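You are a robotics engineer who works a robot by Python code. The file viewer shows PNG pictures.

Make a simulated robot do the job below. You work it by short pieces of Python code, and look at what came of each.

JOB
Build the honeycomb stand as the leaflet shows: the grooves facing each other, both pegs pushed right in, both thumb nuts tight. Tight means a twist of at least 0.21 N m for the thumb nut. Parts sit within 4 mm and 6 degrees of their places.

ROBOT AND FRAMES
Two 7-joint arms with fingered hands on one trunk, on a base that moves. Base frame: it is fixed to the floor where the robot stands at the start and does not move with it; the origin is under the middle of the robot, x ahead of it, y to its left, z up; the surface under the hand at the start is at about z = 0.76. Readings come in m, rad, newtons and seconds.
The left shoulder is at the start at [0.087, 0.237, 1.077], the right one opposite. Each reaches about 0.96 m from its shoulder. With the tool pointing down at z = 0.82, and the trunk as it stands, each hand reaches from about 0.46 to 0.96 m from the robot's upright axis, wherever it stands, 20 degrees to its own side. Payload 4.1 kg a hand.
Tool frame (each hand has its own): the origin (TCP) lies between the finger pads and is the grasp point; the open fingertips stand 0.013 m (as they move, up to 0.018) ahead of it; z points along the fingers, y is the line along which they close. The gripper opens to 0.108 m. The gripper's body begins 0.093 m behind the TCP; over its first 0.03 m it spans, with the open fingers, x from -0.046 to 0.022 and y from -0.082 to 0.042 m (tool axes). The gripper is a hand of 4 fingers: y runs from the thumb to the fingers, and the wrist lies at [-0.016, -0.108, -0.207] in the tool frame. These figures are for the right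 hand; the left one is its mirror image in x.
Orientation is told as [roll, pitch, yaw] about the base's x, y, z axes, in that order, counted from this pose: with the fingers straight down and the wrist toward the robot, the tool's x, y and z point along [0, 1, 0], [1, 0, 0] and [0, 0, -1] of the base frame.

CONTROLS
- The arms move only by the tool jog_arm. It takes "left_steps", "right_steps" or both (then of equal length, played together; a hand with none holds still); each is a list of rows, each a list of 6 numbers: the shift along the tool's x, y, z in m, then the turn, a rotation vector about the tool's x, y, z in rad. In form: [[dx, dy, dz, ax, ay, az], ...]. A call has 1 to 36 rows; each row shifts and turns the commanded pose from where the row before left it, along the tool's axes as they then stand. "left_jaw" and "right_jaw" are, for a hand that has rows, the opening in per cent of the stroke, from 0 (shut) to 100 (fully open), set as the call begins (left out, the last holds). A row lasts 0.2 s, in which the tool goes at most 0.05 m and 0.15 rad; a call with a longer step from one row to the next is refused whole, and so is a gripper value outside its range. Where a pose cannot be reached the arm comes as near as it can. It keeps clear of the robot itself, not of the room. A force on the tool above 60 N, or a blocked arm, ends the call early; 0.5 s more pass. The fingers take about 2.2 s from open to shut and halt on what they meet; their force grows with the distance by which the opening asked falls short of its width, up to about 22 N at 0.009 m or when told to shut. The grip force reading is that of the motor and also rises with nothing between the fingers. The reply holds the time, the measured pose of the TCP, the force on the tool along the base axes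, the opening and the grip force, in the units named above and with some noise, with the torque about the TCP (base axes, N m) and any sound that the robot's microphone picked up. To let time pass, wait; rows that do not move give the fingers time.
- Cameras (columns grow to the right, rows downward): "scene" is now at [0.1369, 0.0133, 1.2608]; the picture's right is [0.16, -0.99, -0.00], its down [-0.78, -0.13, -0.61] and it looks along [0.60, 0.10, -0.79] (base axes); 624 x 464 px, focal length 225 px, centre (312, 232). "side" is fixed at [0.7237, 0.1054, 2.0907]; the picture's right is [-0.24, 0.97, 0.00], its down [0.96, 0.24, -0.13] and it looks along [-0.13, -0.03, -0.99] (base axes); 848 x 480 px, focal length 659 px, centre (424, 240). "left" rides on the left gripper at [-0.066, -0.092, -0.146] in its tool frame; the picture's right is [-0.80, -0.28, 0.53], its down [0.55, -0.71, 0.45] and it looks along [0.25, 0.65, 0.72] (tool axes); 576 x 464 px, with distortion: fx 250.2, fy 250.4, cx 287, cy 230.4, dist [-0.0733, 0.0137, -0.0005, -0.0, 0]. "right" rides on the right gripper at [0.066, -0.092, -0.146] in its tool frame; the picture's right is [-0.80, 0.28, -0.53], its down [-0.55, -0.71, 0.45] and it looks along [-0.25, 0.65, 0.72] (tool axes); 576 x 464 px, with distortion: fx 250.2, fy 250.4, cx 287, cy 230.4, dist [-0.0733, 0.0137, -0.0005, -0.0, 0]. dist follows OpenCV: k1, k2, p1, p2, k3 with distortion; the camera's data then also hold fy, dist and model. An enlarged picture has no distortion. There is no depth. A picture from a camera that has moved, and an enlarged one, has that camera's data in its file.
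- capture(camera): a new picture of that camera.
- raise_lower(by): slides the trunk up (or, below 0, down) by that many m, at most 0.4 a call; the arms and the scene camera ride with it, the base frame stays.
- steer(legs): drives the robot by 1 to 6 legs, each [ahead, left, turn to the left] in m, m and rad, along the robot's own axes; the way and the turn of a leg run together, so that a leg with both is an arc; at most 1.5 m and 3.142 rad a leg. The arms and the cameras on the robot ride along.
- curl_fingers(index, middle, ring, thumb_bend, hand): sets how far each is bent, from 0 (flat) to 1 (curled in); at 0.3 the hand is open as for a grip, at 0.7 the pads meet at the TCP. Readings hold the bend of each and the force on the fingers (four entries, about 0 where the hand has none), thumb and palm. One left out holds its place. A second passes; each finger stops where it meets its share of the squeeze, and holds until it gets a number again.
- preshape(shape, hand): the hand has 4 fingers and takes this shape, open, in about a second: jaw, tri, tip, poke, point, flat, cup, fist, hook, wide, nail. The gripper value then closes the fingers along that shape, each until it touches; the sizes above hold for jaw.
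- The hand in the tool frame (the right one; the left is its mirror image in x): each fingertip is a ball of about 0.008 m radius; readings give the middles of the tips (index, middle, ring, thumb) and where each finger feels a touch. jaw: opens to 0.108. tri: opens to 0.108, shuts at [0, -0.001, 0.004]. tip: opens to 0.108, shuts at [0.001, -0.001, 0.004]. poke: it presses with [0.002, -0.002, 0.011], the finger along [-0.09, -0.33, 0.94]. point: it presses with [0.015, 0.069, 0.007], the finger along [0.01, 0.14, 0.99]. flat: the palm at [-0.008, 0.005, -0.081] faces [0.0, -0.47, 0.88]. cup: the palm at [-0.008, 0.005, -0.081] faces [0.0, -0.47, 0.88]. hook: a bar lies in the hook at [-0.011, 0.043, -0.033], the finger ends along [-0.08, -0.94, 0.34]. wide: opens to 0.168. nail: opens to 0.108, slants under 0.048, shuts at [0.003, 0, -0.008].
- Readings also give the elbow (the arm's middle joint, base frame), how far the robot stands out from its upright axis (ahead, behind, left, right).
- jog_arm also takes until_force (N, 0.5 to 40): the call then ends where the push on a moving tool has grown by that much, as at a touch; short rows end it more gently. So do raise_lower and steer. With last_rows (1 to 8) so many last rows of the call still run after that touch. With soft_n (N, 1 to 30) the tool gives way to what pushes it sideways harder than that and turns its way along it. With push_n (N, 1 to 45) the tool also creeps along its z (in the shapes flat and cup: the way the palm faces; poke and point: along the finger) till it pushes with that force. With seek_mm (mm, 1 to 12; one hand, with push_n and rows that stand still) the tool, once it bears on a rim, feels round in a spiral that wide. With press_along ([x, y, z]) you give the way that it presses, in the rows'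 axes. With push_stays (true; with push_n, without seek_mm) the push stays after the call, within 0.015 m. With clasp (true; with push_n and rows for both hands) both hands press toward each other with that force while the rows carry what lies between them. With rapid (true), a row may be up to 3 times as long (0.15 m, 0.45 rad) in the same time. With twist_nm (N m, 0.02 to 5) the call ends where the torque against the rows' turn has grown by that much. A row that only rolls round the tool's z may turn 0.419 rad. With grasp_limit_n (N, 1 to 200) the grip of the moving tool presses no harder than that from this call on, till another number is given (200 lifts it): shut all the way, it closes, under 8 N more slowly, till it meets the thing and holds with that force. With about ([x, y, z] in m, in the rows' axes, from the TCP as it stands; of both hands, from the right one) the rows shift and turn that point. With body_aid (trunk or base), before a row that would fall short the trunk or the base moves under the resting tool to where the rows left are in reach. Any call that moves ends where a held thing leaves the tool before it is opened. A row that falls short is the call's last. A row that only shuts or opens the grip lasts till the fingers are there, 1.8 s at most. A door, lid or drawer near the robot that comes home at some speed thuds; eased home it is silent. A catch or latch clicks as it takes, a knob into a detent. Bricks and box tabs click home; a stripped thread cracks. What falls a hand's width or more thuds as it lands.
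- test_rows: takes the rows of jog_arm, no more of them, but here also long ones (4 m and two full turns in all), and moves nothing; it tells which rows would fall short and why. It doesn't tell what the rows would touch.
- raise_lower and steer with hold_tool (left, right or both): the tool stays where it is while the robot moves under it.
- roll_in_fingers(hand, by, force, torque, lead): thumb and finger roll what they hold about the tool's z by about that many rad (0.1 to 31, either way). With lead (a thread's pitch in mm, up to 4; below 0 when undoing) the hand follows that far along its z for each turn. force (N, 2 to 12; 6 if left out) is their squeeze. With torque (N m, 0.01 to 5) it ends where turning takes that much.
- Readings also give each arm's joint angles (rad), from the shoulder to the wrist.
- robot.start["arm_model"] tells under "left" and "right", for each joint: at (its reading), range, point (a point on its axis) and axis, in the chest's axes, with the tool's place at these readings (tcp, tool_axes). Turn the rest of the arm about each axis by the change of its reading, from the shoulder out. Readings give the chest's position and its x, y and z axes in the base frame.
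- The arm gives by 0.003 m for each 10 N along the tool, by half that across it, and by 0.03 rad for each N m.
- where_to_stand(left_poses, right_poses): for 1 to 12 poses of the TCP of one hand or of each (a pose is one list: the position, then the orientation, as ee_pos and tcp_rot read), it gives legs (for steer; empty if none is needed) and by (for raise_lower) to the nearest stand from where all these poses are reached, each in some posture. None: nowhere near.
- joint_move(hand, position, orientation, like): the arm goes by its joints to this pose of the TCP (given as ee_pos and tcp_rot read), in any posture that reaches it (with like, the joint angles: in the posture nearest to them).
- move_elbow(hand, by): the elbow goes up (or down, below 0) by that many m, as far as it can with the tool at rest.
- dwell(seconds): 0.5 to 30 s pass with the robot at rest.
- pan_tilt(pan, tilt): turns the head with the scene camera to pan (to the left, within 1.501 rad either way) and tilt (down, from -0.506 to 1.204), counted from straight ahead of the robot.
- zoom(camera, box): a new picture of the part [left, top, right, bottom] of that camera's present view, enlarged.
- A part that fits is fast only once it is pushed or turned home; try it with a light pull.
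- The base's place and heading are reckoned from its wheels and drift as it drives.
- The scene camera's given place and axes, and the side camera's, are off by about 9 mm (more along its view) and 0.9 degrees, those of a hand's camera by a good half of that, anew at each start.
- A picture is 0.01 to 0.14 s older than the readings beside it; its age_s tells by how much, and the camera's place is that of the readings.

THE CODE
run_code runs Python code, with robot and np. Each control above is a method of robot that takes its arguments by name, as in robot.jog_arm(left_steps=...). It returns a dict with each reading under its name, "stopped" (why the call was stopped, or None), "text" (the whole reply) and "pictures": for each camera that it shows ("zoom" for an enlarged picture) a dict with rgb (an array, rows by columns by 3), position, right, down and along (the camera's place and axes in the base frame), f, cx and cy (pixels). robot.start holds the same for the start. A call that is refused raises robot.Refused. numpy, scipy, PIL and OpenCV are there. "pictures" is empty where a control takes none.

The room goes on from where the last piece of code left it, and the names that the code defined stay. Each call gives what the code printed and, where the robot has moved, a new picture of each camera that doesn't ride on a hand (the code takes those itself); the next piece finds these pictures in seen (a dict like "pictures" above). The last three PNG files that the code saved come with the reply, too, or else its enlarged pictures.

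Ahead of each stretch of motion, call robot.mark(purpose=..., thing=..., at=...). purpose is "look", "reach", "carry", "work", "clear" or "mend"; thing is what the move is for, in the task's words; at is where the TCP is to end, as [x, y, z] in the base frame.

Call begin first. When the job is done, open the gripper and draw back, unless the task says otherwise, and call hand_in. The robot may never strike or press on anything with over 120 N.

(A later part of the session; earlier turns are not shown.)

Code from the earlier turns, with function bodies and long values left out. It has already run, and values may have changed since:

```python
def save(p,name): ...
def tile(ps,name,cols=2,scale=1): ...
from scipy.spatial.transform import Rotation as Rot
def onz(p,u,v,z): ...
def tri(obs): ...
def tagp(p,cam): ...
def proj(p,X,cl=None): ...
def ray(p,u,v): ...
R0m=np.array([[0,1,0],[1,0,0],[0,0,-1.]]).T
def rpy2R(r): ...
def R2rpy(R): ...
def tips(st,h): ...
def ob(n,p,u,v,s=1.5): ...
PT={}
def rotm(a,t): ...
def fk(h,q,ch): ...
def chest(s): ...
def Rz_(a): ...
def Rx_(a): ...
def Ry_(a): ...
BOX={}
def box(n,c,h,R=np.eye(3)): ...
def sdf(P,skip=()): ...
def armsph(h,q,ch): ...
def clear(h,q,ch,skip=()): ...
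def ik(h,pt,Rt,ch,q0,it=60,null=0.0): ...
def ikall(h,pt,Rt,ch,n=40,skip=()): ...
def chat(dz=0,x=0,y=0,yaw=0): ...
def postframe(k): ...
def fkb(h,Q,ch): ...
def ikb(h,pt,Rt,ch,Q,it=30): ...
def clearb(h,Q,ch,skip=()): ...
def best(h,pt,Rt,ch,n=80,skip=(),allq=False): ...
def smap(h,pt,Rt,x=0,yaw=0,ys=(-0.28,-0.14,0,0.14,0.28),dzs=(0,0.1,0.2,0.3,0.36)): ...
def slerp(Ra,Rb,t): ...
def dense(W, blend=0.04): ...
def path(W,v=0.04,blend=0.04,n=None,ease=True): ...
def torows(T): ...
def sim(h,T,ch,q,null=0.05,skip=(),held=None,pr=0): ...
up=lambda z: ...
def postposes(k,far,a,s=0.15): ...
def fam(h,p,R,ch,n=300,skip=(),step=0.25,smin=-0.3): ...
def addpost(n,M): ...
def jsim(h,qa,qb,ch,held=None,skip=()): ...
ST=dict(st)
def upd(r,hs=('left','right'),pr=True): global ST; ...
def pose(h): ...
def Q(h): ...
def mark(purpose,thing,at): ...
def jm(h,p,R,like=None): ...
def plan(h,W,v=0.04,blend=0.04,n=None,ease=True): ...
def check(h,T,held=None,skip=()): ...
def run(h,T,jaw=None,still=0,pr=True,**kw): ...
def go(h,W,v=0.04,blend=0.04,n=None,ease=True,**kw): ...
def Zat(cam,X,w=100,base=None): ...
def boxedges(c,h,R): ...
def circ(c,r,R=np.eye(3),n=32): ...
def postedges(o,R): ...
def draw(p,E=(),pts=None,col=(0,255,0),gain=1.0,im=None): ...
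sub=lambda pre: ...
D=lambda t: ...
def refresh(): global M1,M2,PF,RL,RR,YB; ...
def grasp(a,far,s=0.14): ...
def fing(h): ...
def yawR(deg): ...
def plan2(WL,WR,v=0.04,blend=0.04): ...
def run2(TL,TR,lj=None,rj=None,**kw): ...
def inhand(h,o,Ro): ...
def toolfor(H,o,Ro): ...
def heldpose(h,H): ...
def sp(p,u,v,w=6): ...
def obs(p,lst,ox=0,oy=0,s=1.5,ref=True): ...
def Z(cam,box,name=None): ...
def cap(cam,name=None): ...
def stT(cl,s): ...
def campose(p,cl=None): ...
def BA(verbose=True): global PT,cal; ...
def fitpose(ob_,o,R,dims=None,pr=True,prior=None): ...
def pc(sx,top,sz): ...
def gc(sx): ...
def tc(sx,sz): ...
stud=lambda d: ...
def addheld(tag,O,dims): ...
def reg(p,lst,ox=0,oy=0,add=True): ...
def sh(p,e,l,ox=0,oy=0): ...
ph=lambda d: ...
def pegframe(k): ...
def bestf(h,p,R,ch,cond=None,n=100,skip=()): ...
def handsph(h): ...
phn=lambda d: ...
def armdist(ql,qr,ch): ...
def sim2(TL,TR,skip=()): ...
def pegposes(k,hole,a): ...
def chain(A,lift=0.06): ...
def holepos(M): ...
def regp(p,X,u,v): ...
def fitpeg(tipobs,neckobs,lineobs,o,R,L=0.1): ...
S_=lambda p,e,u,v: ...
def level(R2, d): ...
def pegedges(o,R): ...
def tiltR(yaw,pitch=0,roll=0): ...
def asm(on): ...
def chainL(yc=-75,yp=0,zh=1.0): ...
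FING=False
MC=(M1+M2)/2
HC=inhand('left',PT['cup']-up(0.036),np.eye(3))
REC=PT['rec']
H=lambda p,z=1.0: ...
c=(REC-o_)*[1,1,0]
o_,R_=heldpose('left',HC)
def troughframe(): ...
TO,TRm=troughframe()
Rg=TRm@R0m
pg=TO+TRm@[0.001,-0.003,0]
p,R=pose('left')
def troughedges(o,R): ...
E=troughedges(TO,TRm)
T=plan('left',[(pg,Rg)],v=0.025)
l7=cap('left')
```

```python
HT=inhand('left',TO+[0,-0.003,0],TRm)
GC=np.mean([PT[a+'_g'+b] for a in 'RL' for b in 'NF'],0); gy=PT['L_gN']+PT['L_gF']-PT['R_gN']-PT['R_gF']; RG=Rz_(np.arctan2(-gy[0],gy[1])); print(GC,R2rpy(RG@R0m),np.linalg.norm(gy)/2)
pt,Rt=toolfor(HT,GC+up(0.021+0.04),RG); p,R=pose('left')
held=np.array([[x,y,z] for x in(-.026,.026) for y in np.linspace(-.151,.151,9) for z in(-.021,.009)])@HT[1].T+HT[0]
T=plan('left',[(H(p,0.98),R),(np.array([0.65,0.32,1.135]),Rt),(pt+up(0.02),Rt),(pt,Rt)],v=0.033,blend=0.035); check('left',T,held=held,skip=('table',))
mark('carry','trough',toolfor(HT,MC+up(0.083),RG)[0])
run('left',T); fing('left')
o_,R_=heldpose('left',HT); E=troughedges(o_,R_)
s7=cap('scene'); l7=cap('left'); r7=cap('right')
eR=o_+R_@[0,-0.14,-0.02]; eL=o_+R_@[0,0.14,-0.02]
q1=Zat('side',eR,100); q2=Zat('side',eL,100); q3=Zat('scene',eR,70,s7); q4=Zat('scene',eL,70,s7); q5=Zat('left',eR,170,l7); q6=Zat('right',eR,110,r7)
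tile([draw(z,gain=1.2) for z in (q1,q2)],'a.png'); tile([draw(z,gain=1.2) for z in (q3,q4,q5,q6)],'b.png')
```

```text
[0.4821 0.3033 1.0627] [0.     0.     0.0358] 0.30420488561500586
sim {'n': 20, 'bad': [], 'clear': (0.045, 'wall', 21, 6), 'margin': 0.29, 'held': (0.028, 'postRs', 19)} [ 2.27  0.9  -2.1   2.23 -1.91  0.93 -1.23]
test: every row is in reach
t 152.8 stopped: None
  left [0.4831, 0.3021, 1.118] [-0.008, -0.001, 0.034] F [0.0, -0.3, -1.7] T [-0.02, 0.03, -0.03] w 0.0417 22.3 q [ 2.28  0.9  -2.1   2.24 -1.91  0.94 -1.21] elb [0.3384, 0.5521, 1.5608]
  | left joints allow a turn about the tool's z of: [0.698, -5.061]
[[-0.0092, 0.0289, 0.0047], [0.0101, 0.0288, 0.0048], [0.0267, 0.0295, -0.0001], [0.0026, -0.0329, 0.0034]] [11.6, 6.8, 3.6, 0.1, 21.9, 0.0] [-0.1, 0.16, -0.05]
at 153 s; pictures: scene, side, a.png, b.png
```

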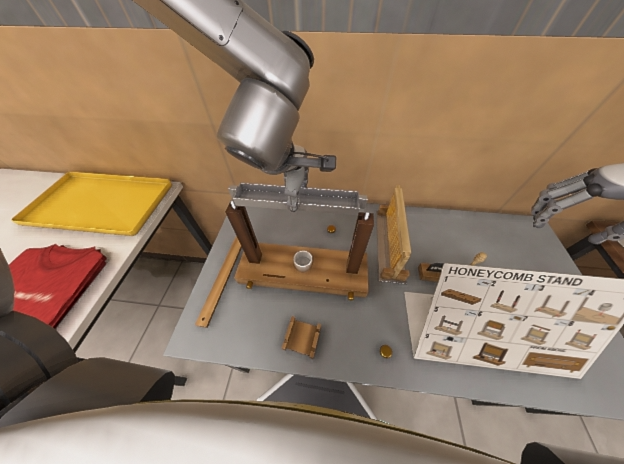

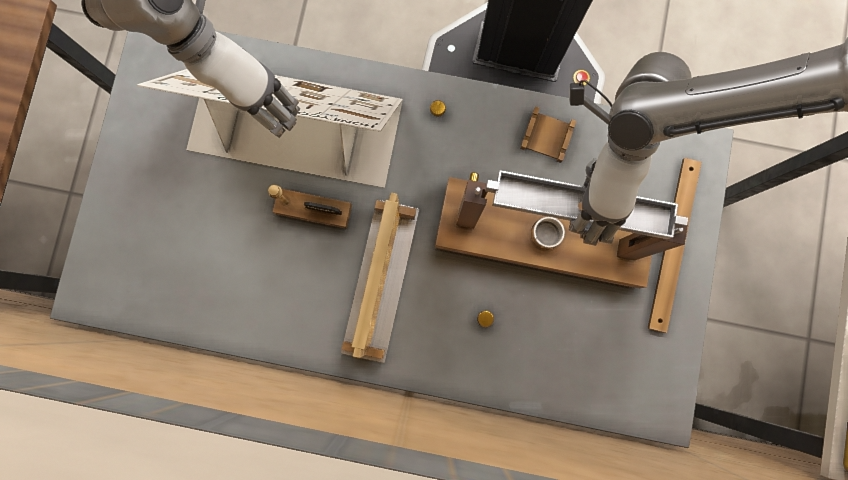

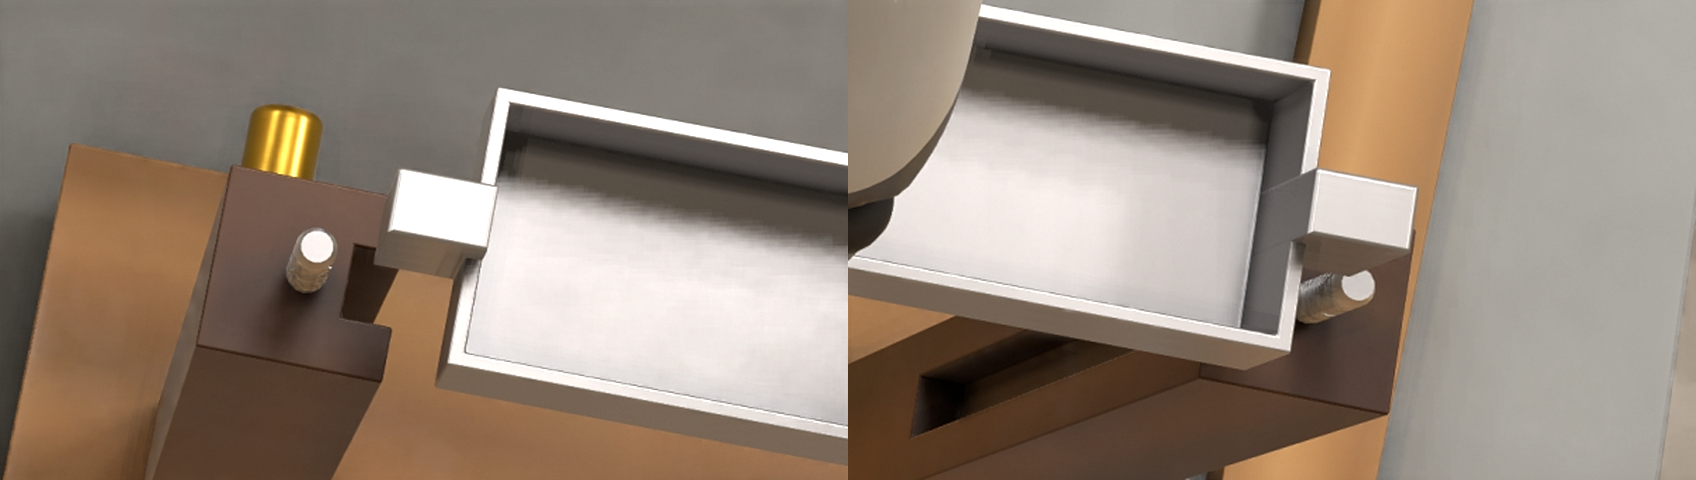

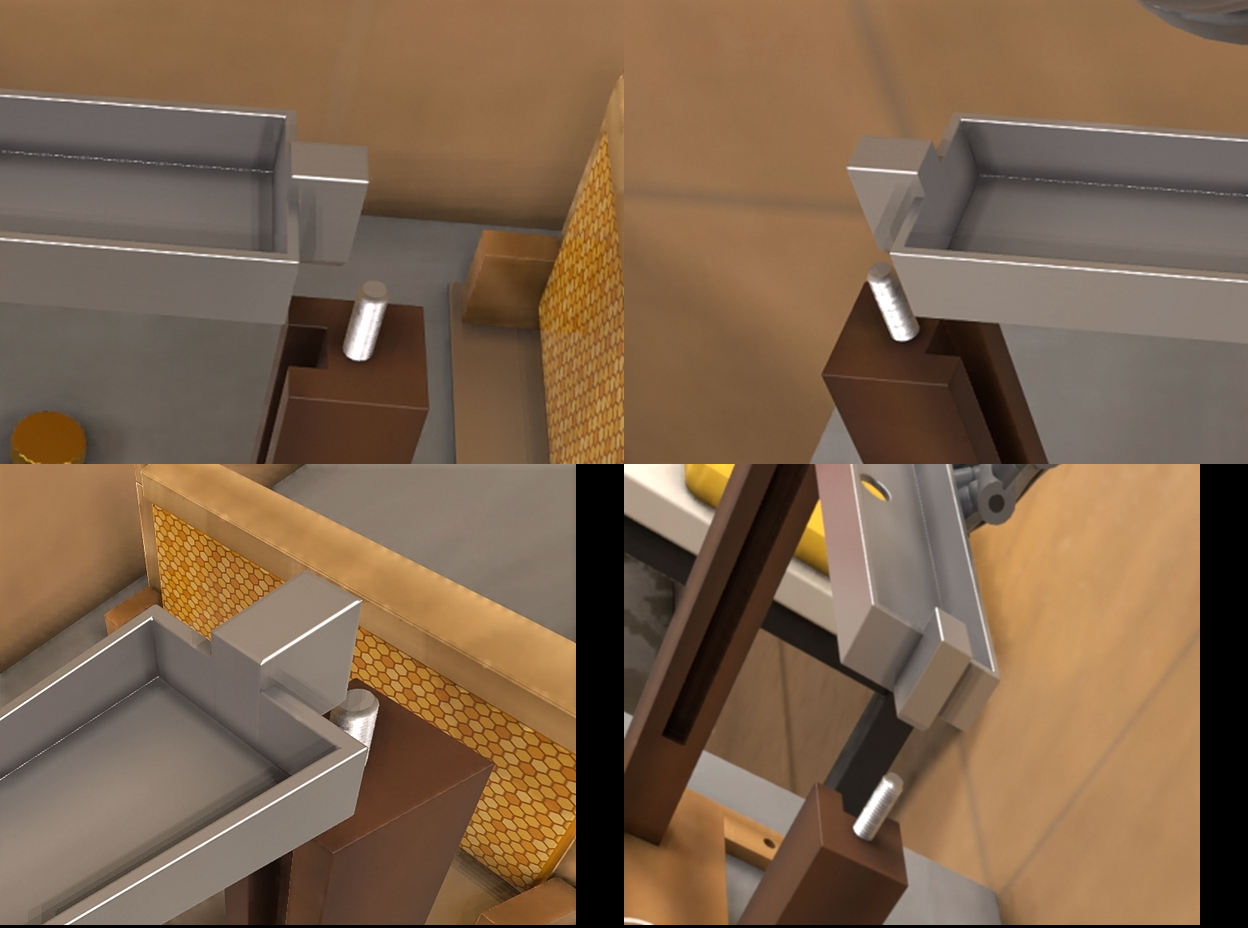

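```python
def reg2(p,lst,ox=0,oy=0):
    e=np.array([proj(p,PT[n])-[u-ox,v-oy] for n,u,v in lst]); print(p['cam'],(e*np.linalg.norm(PT[lst[0][0]]-p['position'])/p['f']*1000).round(1).tolist(),end=' '); return e.mean(0)
def tcn(sx,sy,b=0): return lambda d:[sx*d['w'],sy*d['l'],-b*d['h']]
def lug(sx,sy,b=0): return lambda d:[sx*0.0057,sy*d['L'],-d['h'] if b else d['u']]
O=sh(q1,reg2(q1,[('R_NO',231,166),('R_FO',197,345),('R_FI',381,381)]),[(tcn(-1,-1),499,88),(tcn(1,-1),447,364),(lug(-1,-1),400,170),(lug(1,-1),388,229)])
O+=sh(q2,reg2(q2,[('L_FO',1388,414),('L_FI',1200,377)],848),[(tcn(-1,1),1330,69),(tcn(1,1),1290,350),(lug(-1,1),1417,187),(lug(1,1),1409,248)],848)
O+=sh(q3,reg2(q3,[('R_NO',427,407),('R_NI',290,397),('R_FO',422,307)]),[(tcn(-1,-1),298,261),(tcn(1,-1),297,111),(lug(-1,-1),368,182),(lug(1,-1),366,147),(tcn(-1,-1,1),282,324),(lug(-1,-1,1),348,263)])
O+=sh(q4,reg2(q4,[('L_NO',823,375),('L_NI',949,384),('L_FI',999,323)],624),[(tcn(-1,1),892,252),(tcn(1,1),955,113),(lug(-1,1),848,167),(lug(1,1),862,136),(tcn(-1,1,1),922,316)],624)
O+=sh(q5,reg2(q5,[('R_NO',494,766),('R_NI',330,851)],0,464),[(tcn(-1,-1),367,747),(tcn(1,-1),151,604),(lug(-1,-1),362,599),(lug(1,-1),308,570)],0,464)
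O+=sh(q6,reg2(q6,[('R_NO',821,848),('R_FO',907,885),('R_NI',818,783)],624,464),[(tcn(-1,-1),876,606),(tcn(1,-1),998,679),(lug(-1,-1),944,641),(lug(1,-1),971,658),(tcn(-1,-1,1),842,663)],624,464)
TD=dict(w=0.0257,l=0.1356,h=0.0213,L=0.1507,u=0.0085); print()
o2,R2=fitpose(O,o_,R_,TD)
print(RG.T@(o2-GC),np.degrees(Rot.from_matrix(R2@RG.T).as_rotvec()))
HT=inhand('left',o2,R2); pt,Rt=toolfor(HT,GC+up(0.0213+0.004),RG)
go('left',[(pt+up(0.026),Rt),(pt,Rt)],v=0.012,blend=0.004)
o_,R_=heldpose('left',HT); print(RG.T@(o_-GC),np.degrees(Rot.from_matrix(R_@RG.T).as_rotvec()))
eR=o_+R_@[0,-0.145,-0.015]; eL=o_+R_@[0,0.145,-0.015]
q1=Zat('side',eR,70); q2=Zat('side',eL,70); q3=Zat('scene',eR,52); q4=Zat('scene',eL,52); q6=Zat('right',eR,70)
E=troughedges(o_,R_); tp_={k:PT[k] for k in PT if k[:2] in('R_','L_')}
tile([draw(z,E,tp_,gain=1.2) for z in (q1,q2)],'a.png'); tile([draw(z,E,tp_,gain=1.2) for z in (q3,q4,q6)],'b.png',cols=3)
```

```text
side [[0.2, -0.2], [-0.1, -0.2], [-0.2, -0.0]] side [[-0.0, -0.0], [-0.1, -0.0]] scene [[0.3, 0.6], [-0.2, 0.1], [0.3, 0.1]] scene [[-0.5, -0.2], [-0.6, 0.4], [-3.5, -9.2]] left [[-0.8, -1.1], [0.2, 0.7]] right [[0.4, -1.1], [0.5, 0.2], [-1.0, -0.8]] 
shift [-0.0017  0.0018  0.0013] rot deg [ 1.1  -0.13  0.35] {'w': np.float64(0.0255), 'l': np.float64(0.1354), 'h': np.float64(0.0215), 'L': np.float64(0.1508), 'u': np.float64(0.008)} res mm [0.2 0.3 0.5 0.4 0.5 0.4 0.9 0.8 0.1 0.4 0.3 0.4 0.6 1.3 0.8 1.3 0.8 1.2 0.9 0.5 1.  0.2 0.3 1.1 1.1 0.6 0.3 0.2]
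[-0.002   0.0003  0.062 ] [ 0.8703 -0.1942  0.2494]
t 154.5 stopped: None
  left [0.4835, 0.3022, 1.0823] [-0.014, 0.008, 0.031] F [0.4, -0.4, -3.1] T [-0.03, 0.02, -0.02] w 0.0417 21.7 q [ 2.19  0.86 -2.09  2.25 -2.02  0.95 -1.12] elb [0.3611, 0.5415, 1.5378]
  | left joints allow a turn about the tool's z of: [2.443, -5.934]
[-0.0015  0.0004  0.0263] [0.5108 0.3095 0.0755]
at 155 s; pictures: scene, side, a.png, b.png
```

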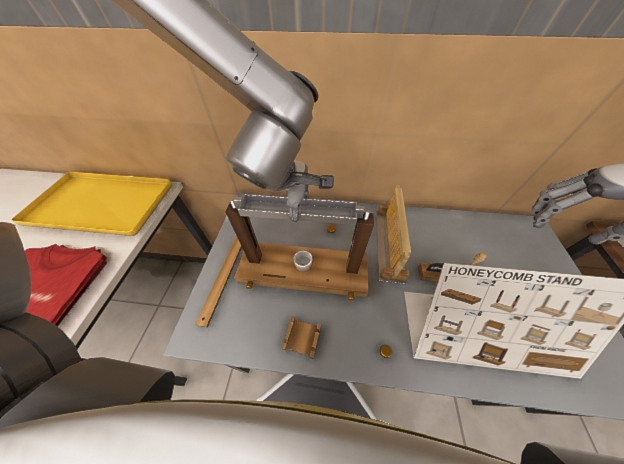

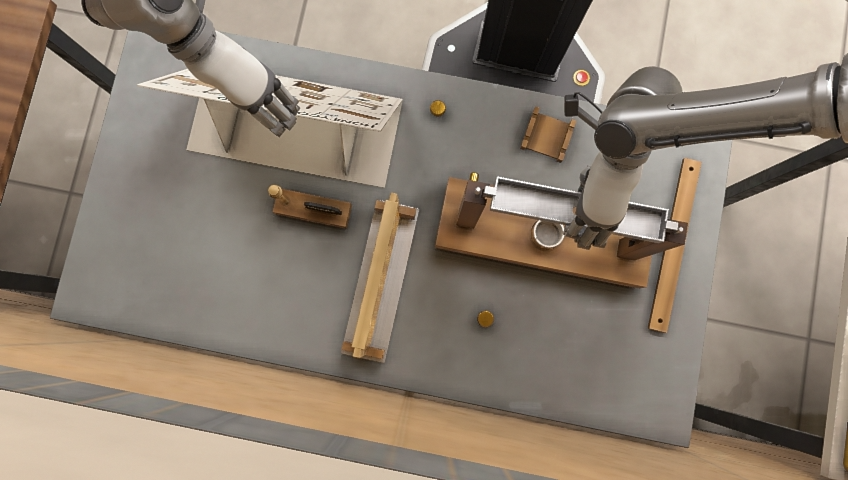

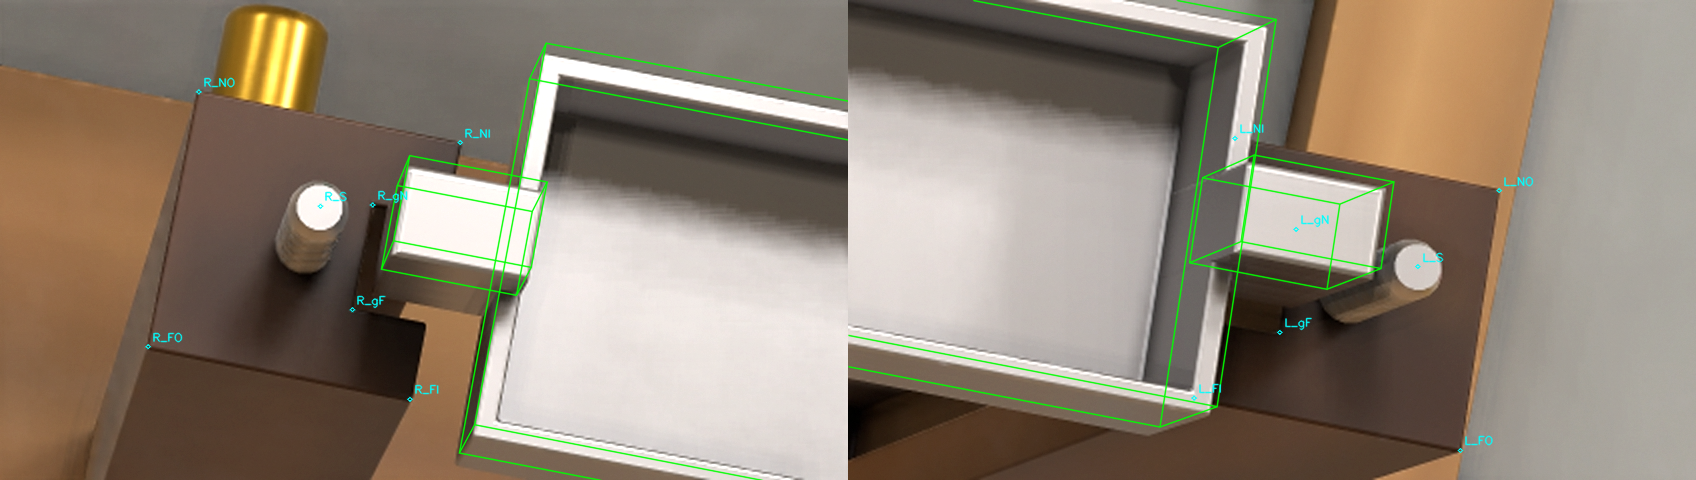

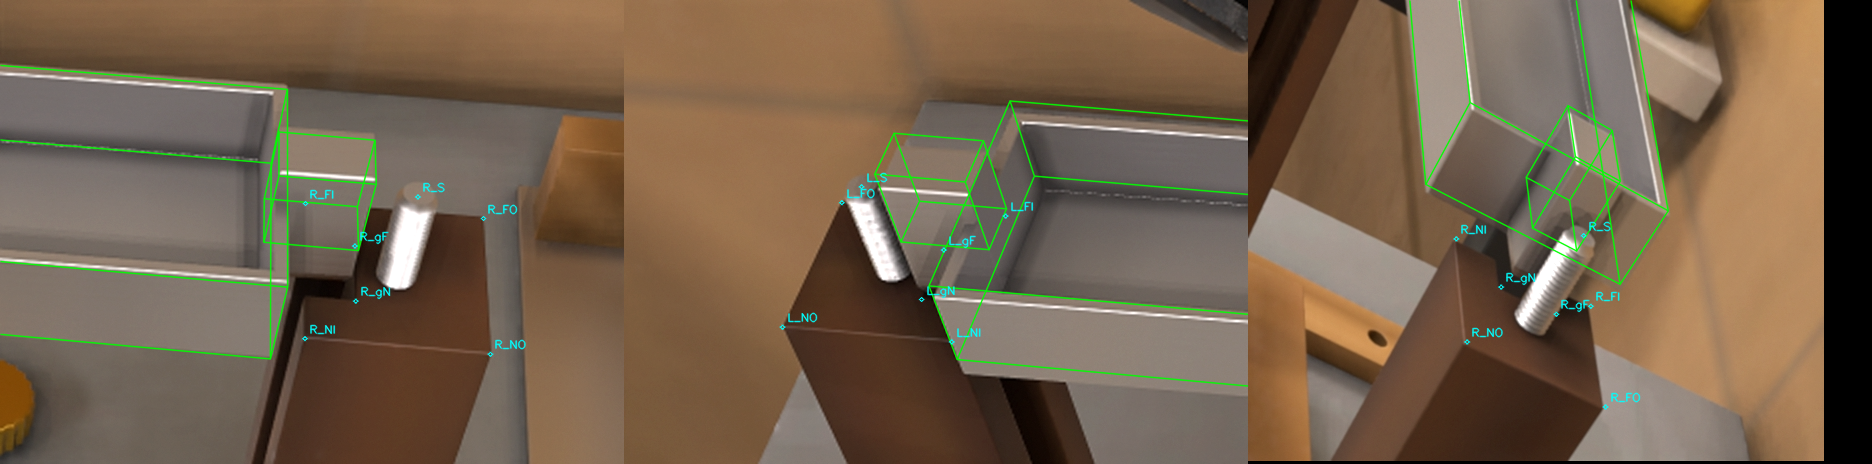

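```python
import inspect
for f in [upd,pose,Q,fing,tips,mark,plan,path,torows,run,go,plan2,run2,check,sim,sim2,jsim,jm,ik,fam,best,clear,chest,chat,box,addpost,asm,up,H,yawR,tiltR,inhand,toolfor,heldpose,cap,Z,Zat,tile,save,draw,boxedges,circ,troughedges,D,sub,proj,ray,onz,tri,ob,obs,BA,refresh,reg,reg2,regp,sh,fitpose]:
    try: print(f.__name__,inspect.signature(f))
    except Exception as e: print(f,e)
print(pose('left'))
print(BOX)
print({k:np.round(v,4).tolist() for k,v in PT.items()})
print(HT)
print(ST.keys())
```

```text
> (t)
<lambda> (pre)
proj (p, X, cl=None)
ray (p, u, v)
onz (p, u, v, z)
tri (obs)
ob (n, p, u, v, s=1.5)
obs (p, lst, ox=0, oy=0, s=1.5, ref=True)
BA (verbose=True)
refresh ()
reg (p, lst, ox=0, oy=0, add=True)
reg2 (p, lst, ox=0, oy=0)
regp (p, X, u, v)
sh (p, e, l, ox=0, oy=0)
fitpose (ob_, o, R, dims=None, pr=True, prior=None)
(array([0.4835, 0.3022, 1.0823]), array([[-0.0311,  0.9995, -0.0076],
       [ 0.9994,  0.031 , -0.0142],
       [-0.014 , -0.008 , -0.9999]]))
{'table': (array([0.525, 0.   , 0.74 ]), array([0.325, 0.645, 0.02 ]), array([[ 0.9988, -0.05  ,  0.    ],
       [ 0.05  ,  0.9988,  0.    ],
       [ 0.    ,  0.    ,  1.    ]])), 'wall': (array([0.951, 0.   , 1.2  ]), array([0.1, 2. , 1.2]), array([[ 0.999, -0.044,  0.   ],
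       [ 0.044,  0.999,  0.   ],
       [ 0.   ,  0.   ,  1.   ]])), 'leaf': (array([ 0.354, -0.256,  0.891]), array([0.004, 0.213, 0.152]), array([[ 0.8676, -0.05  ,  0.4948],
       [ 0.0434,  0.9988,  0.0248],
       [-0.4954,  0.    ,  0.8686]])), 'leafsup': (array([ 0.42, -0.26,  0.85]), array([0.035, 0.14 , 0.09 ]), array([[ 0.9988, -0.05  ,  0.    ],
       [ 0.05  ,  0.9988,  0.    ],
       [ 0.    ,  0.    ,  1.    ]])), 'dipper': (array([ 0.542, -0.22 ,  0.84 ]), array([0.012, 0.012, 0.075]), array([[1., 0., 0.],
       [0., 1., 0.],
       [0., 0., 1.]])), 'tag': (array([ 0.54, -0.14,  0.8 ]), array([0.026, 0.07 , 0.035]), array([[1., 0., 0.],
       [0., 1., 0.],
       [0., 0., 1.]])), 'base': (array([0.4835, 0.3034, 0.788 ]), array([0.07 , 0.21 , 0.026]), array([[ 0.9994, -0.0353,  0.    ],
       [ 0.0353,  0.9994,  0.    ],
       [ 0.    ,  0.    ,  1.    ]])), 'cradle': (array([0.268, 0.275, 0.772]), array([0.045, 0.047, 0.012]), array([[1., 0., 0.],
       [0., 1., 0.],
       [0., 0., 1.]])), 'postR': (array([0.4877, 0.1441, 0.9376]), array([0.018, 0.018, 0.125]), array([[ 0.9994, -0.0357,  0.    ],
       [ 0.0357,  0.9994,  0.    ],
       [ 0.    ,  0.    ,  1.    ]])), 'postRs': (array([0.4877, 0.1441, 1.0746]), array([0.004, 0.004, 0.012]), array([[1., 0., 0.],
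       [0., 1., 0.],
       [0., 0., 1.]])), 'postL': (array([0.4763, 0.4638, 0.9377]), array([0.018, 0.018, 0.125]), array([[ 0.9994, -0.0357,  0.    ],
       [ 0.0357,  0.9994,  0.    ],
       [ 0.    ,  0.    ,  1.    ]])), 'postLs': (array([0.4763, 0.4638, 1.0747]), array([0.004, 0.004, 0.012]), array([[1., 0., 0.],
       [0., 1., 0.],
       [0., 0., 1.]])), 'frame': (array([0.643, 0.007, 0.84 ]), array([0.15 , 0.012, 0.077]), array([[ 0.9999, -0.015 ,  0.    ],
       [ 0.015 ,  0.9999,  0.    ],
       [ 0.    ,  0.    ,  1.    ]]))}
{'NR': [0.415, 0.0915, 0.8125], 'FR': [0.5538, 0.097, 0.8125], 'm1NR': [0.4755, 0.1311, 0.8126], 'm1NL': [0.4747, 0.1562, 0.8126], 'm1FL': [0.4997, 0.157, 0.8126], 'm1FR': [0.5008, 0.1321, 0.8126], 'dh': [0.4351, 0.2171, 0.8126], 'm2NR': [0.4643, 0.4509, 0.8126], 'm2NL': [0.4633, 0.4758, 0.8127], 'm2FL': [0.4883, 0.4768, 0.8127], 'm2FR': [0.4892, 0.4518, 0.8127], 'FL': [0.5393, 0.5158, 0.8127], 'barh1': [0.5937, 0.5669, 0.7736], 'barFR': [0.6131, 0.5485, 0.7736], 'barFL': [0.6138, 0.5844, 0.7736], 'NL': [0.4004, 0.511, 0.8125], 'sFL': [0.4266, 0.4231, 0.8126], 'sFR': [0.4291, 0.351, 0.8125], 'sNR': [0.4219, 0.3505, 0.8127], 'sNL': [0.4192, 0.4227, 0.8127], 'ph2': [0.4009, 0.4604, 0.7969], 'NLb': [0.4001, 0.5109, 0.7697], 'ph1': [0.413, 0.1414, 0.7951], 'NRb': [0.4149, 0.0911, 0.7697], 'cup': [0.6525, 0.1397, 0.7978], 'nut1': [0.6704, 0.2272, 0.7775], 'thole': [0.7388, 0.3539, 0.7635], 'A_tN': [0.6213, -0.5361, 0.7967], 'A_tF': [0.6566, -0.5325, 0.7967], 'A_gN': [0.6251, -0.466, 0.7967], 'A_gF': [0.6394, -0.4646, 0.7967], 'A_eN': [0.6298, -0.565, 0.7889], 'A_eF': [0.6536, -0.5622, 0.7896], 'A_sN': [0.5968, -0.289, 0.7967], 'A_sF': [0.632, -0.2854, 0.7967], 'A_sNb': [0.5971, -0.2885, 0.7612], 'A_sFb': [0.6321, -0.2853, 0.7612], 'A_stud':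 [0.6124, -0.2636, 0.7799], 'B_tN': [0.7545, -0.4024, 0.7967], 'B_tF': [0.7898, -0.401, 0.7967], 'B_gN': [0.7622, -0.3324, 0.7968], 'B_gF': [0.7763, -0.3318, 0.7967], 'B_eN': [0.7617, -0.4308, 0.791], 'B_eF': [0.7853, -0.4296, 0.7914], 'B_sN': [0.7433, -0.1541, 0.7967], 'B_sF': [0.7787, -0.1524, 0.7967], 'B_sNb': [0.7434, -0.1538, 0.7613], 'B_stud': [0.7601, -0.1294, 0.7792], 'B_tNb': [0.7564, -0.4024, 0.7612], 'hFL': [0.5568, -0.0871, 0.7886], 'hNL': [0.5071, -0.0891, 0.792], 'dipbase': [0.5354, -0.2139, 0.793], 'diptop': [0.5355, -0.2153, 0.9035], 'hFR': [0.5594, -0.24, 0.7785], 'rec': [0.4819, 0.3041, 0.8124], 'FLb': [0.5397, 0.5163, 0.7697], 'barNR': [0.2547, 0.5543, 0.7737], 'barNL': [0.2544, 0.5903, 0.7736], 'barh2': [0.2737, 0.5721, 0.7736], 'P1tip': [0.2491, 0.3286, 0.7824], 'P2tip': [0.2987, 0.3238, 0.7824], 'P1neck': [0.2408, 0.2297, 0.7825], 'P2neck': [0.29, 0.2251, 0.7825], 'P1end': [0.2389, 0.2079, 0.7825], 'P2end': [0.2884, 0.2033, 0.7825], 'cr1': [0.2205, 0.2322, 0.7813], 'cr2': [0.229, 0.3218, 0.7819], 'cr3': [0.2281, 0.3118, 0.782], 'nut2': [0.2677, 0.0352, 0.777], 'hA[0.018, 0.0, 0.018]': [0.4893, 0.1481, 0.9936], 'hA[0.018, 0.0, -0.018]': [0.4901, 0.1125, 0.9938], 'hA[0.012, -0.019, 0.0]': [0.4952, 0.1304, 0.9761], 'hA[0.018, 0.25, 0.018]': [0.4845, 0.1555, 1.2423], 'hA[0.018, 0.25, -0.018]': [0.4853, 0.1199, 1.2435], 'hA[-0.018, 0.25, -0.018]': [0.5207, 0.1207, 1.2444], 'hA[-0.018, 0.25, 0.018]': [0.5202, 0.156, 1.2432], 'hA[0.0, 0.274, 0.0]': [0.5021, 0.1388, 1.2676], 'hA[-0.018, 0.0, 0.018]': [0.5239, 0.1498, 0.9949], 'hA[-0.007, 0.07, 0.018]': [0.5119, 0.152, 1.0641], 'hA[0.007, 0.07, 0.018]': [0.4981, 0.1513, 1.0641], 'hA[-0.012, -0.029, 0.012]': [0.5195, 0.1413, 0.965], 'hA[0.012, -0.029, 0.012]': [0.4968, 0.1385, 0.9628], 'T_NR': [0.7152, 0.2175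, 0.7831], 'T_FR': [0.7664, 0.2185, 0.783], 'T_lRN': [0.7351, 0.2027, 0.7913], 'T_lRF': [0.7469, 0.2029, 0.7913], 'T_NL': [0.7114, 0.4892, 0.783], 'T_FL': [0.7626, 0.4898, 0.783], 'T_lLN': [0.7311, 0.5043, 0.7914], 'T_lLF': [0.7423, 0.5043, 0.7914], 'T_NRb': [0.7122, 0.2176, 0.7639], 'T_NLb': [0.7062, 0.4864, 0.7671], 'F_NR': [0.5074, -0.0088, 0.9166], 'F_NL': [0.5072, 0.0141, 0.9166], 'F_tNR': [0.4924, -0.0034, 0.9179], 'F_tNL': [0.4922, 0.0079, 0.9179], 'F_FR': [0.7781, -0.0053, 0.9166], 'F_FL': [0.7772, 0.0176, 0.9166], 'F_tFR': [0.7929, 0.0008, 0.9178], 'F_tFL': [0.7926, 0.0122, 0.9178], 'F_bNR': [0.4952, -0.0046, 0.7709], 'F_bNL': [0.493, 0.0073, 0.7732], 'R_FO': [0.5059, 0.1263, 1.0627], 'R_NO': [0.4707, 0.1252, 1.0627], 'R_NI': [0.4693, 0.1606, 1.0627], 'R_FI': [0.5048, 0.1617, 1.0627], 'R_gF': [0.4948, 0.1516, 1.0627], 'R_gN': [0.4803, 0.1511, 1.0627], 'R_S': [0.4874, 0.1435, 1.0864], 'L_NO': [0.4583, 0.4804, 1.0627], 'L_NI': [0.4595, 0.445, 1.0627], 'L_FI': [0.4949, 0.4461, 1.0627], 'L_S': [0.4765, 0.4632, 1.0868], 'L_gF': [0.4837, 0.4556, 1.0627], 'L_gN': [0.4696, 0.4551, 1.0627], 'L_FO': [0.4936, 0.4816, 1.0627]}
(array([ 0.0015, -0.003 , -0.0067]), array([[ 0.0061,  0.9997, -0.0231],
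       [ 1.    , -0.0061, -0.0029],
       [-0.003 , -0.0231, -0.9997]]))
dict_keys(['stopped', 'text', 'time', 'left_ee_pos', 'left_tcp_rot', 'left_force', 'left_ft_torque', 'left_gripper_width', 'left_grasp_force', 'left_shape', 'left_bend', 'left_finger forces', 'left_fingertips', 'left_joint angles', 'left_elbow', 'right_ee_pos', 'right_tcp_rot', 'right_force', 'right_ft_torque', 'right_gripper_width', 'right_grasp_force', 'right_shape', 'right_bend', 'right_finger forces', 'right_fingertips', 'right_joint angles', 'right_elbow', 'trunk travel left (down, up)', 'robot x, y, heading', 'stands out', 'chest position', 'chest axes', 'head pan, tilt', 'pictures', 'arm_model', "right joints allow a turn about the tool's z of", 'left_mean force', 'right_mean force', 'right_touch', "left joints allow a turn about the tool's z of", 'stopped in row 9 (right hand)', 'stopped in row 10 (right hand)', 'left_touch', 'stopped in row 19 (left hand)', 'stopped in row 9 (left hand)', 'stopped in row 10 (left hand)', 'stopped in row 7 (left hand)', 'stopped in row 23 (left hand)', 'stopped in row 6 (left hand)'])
at 155 s; pictures: none, as the robot has not moved
```

```python
p,R=pose('left')
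T=plan('left',[(p+up(-0.184),R)],v=0.02)
print(len(T))
print(check('left',T))
mark('carry','trough',p+up(-0.184))
r=go('left',[(p+up(-0.02),R)],n=5,ease=False,until_force=4)
print(r['stopped'],r['left_force'],r['left_ft_torque'],r['left_finger forces'])
```

```text
13
sim {'n': 13, 'bad': [], 'clear': (0.077, 'postR', 16, 12), 'margin': 0.28, 'held': (9,)} [ 1.75  0.61 -2.12  2.13 -2.48  1.1  -0.82]
test: every row is in reach
None
t 156.0 stopped: None
  left [0.4836, 0.3026, 1.0615] [-0.014, 0.008, 0.031] F [0.3, 0.3, -1.9] T [0.01, -0.04, -0.02] w 0.0417 22.4 q [ 2.15  0.83 -2.1   2.25 -2.08  0.96 -1.06] elb [0.374, 0.5348, 1.5227]
  | left joints allow a turn about the tool's z of: [2.443, -6.109]
None [0.3, 0.3, -1.9] [0.01, -0.04, -0.02] [11.5, 6.9, 3.6, 0.1, 21.6, 0.0]
at 156 s; pictures: scene, side
```

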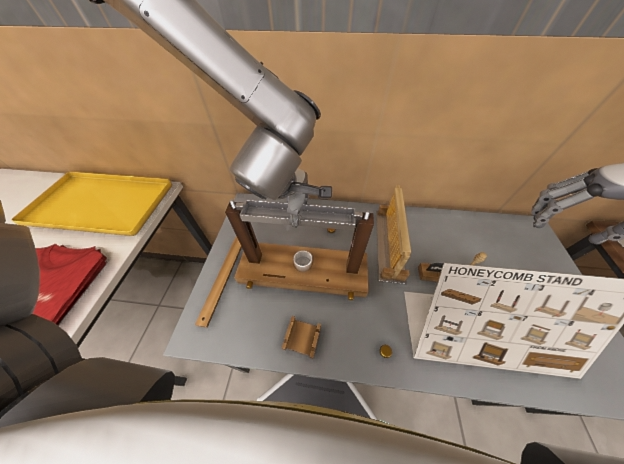

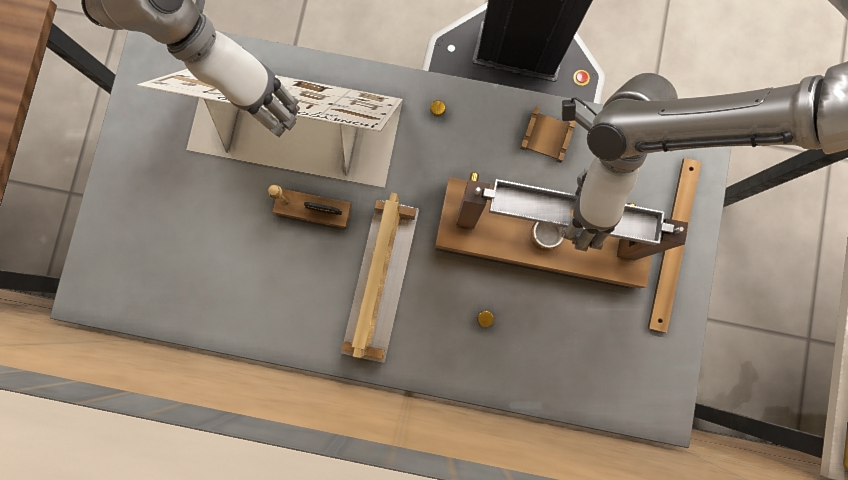

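```python
p0=np.array([0.4835,0.3022,1.0823]); p,R=pose('left')
W=[(np.array([p0[0],p0[1],0.892]),R)]
r=go('left',W,v=0.02,ease=False,until_force=4)
print(r['stopped'],r['left_force'],r['left_ft_torque'],r['left_finger forces'])
a=Z('side',[440,150,700,290]); b=Z('scene',[215,180,395,310]); c=cap('left')
tile([a,b,c],'t.png',cols=2)
```

```text
t 163.4 stopped: stopped in row 9 (left hand): the force on the tool changed by as much as was asked; the commanded pose now lies on the row's line, as far along as the tool got
  left [0.4826, 0.3009, 0.8998] [-0.014, 0.008, 0.031] F [0.6, -0.5, -1.5] T [0.0, -0.01, -0.04] w 0.0419 21.9 q [ 1.76  0.62 -2.12  2.14 -2.48  1.11 -0.81] elb [0.4509, 0.5017, 1.3776]
  | left joints allow a turn about the tool's z of: [2.443, -4.887] | stopped in row 9 (left hand): the force on the tool changed by as much as was asked; the commanded pose now lies on the row's line, as far along as the tool got
stopped in row 9 (left hand): the force on the tool changed by as much as was asked; the commanded pose now lies on the row's line, as far along as the tool got [0.6, -0.5, -1.5] [0.0, -0.01, -0.04] [11.3, 6.9, 3.4, 0.1, 21.5, 0.1]
at 163 s; pictures: scene, side, t.png
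```

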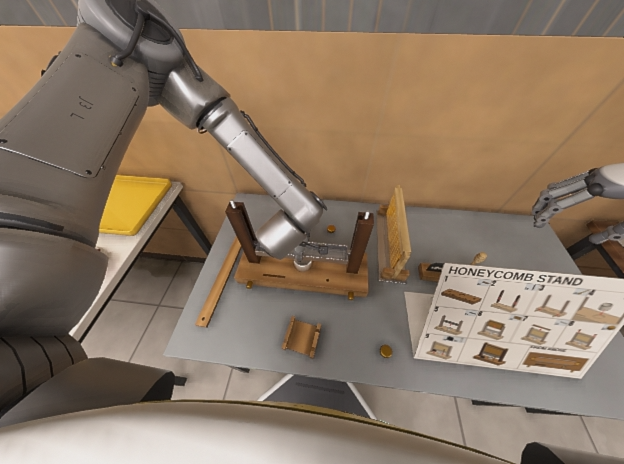

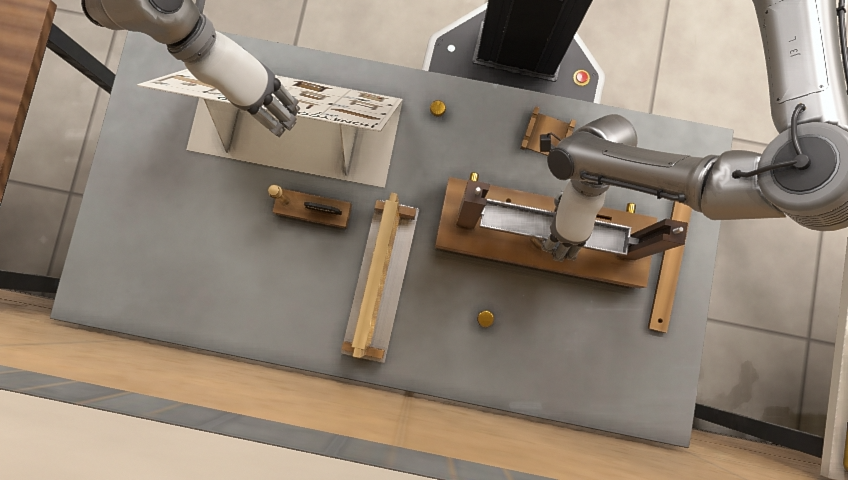

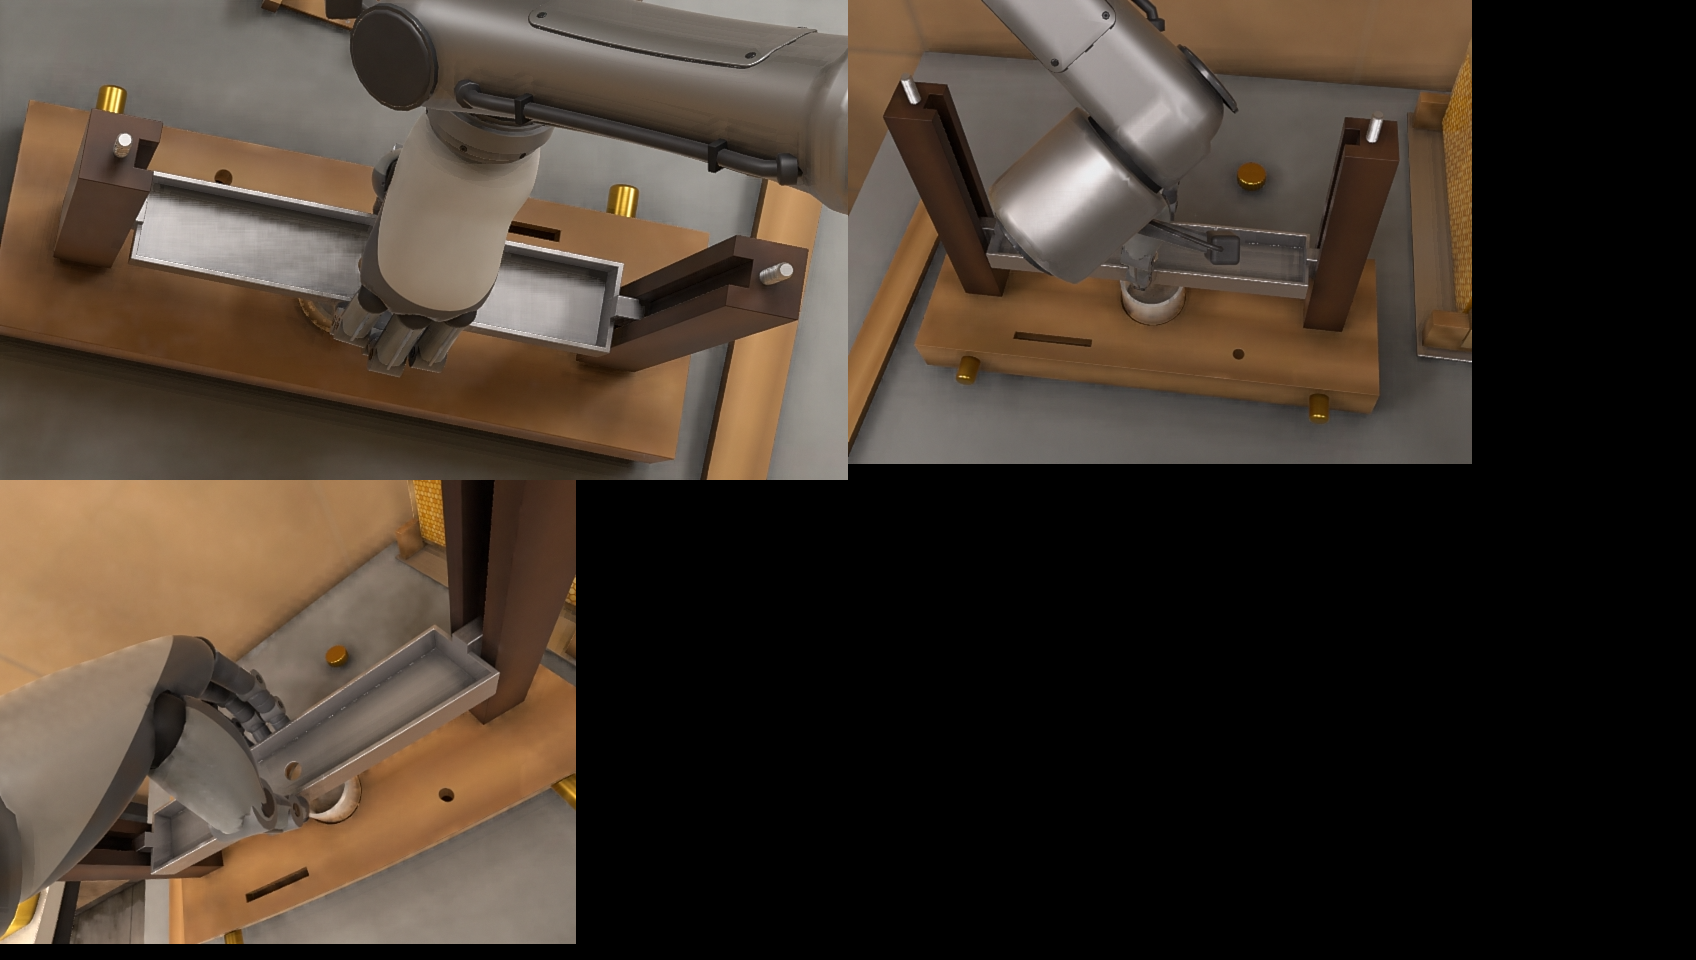

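```python
a=Z('scene',[350,175,450,295]); b=Z('side',[320,180,440,370]); c=cap('right')
d=Zat('right',np.array([0.64,0.005,0.85]),260)
tile([a,b,c,d],'t.png',cols=2)
print(FING)
```

```text
False
at 163 s; pictures: t.png
```

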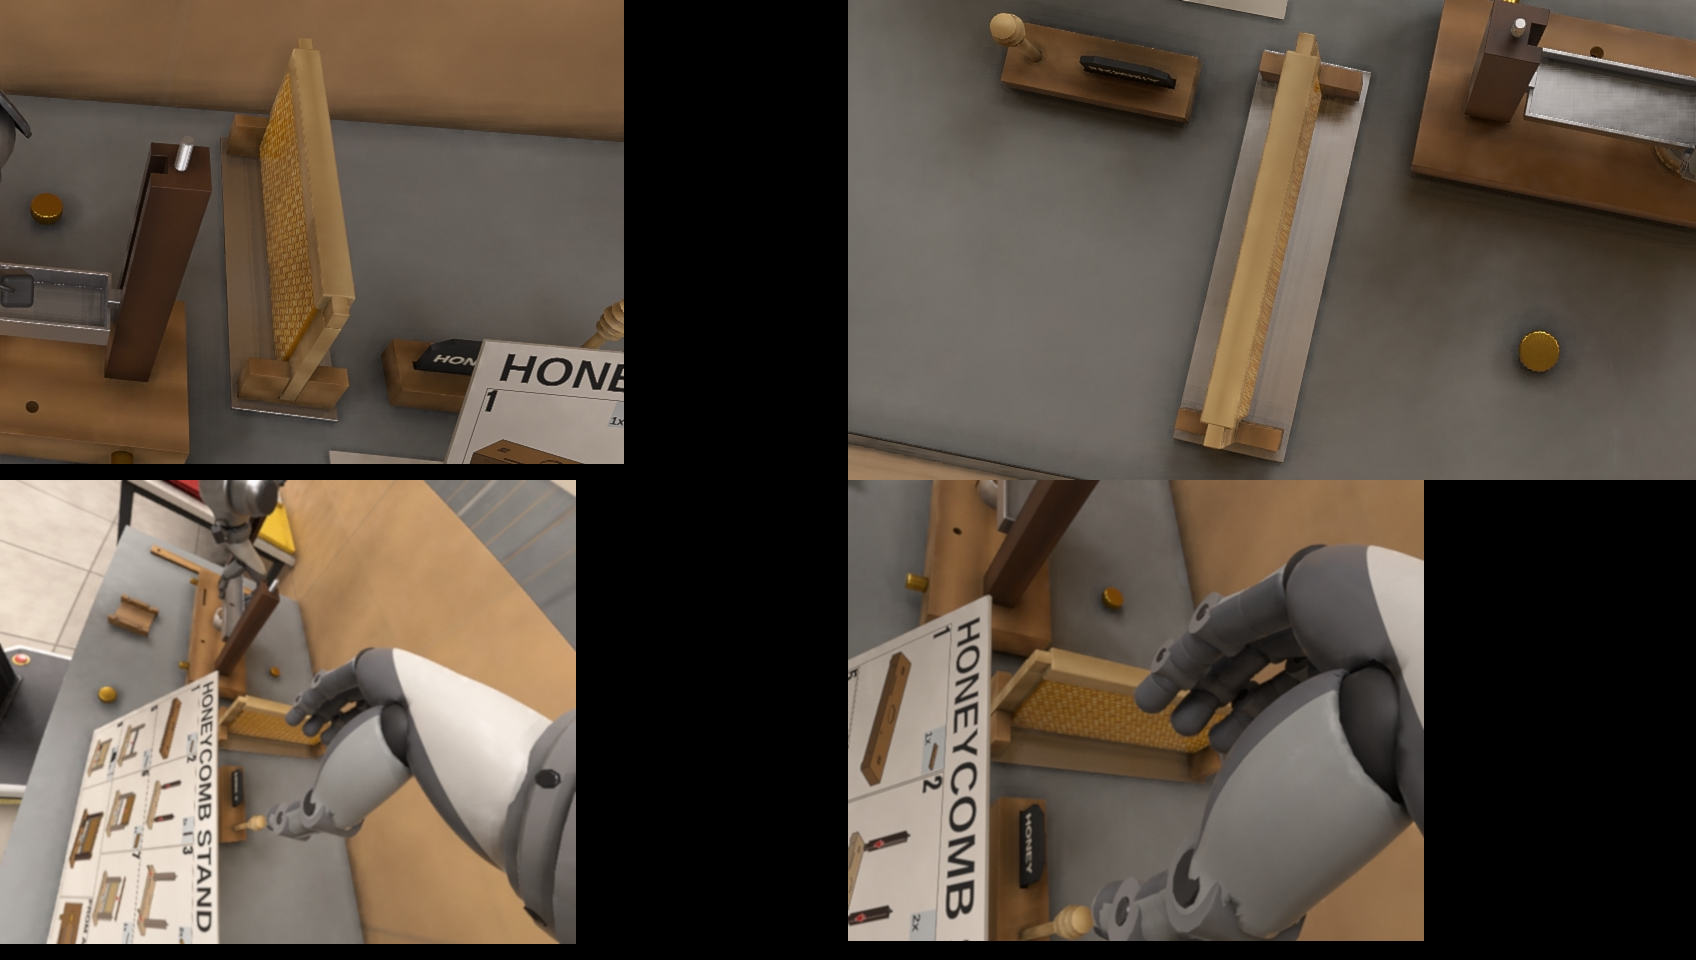

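```python
a=Z('scene',[385,245,425,285]); 
E=boxedges(np.array([0.6425,0.0044,0.9067]),np.array([0.135,0.0115,0.01]),Rz_(0.013))
im=draw(a,E)
d=Z('right',[205,205,305,285]); im2=draw(d,E)
print(type(im))
tile([a,d],'t.png',cols=2)
tile([im,im2],'t2.png',cols=2)
ch=chest(ST)
Rf=yawR(90.8)
pf=np.array([0.6427,0.0044,0.910])
for nm,p_,R_ in [('pick',pf,Rf),('high',np.array([0.482,0.303,1.22]),yawR(2)),('low',np.array([0.482,0.303,1.05]),yawR(2))]:
    print(nm); 
    try: print(best('right',p_,R_,ch,skip=('frame',)))
    except Exception as e: print(e)
```

```text
<class 'numpy.ndarray'>
pick
(np.float64(0.9179584983498834), array([ 1.0176,  0.8907, -1.0738,  1.5201,  1.834 , -1.0625, -0.9554]))
high
(np.float64(0.5614482592426611), array([ 2.4056,  0.5151, -1.8416,  1.7625, -1.4362,  1.053 , -1.4838]))
low
(np.float64(0.6547980892940721), array([ 2.1708,  0.2976, -1.9108,  1.8169, -1.8137,  1.0133, -1.0951]))
at 163 s; pictures: t.png, t2.png
```

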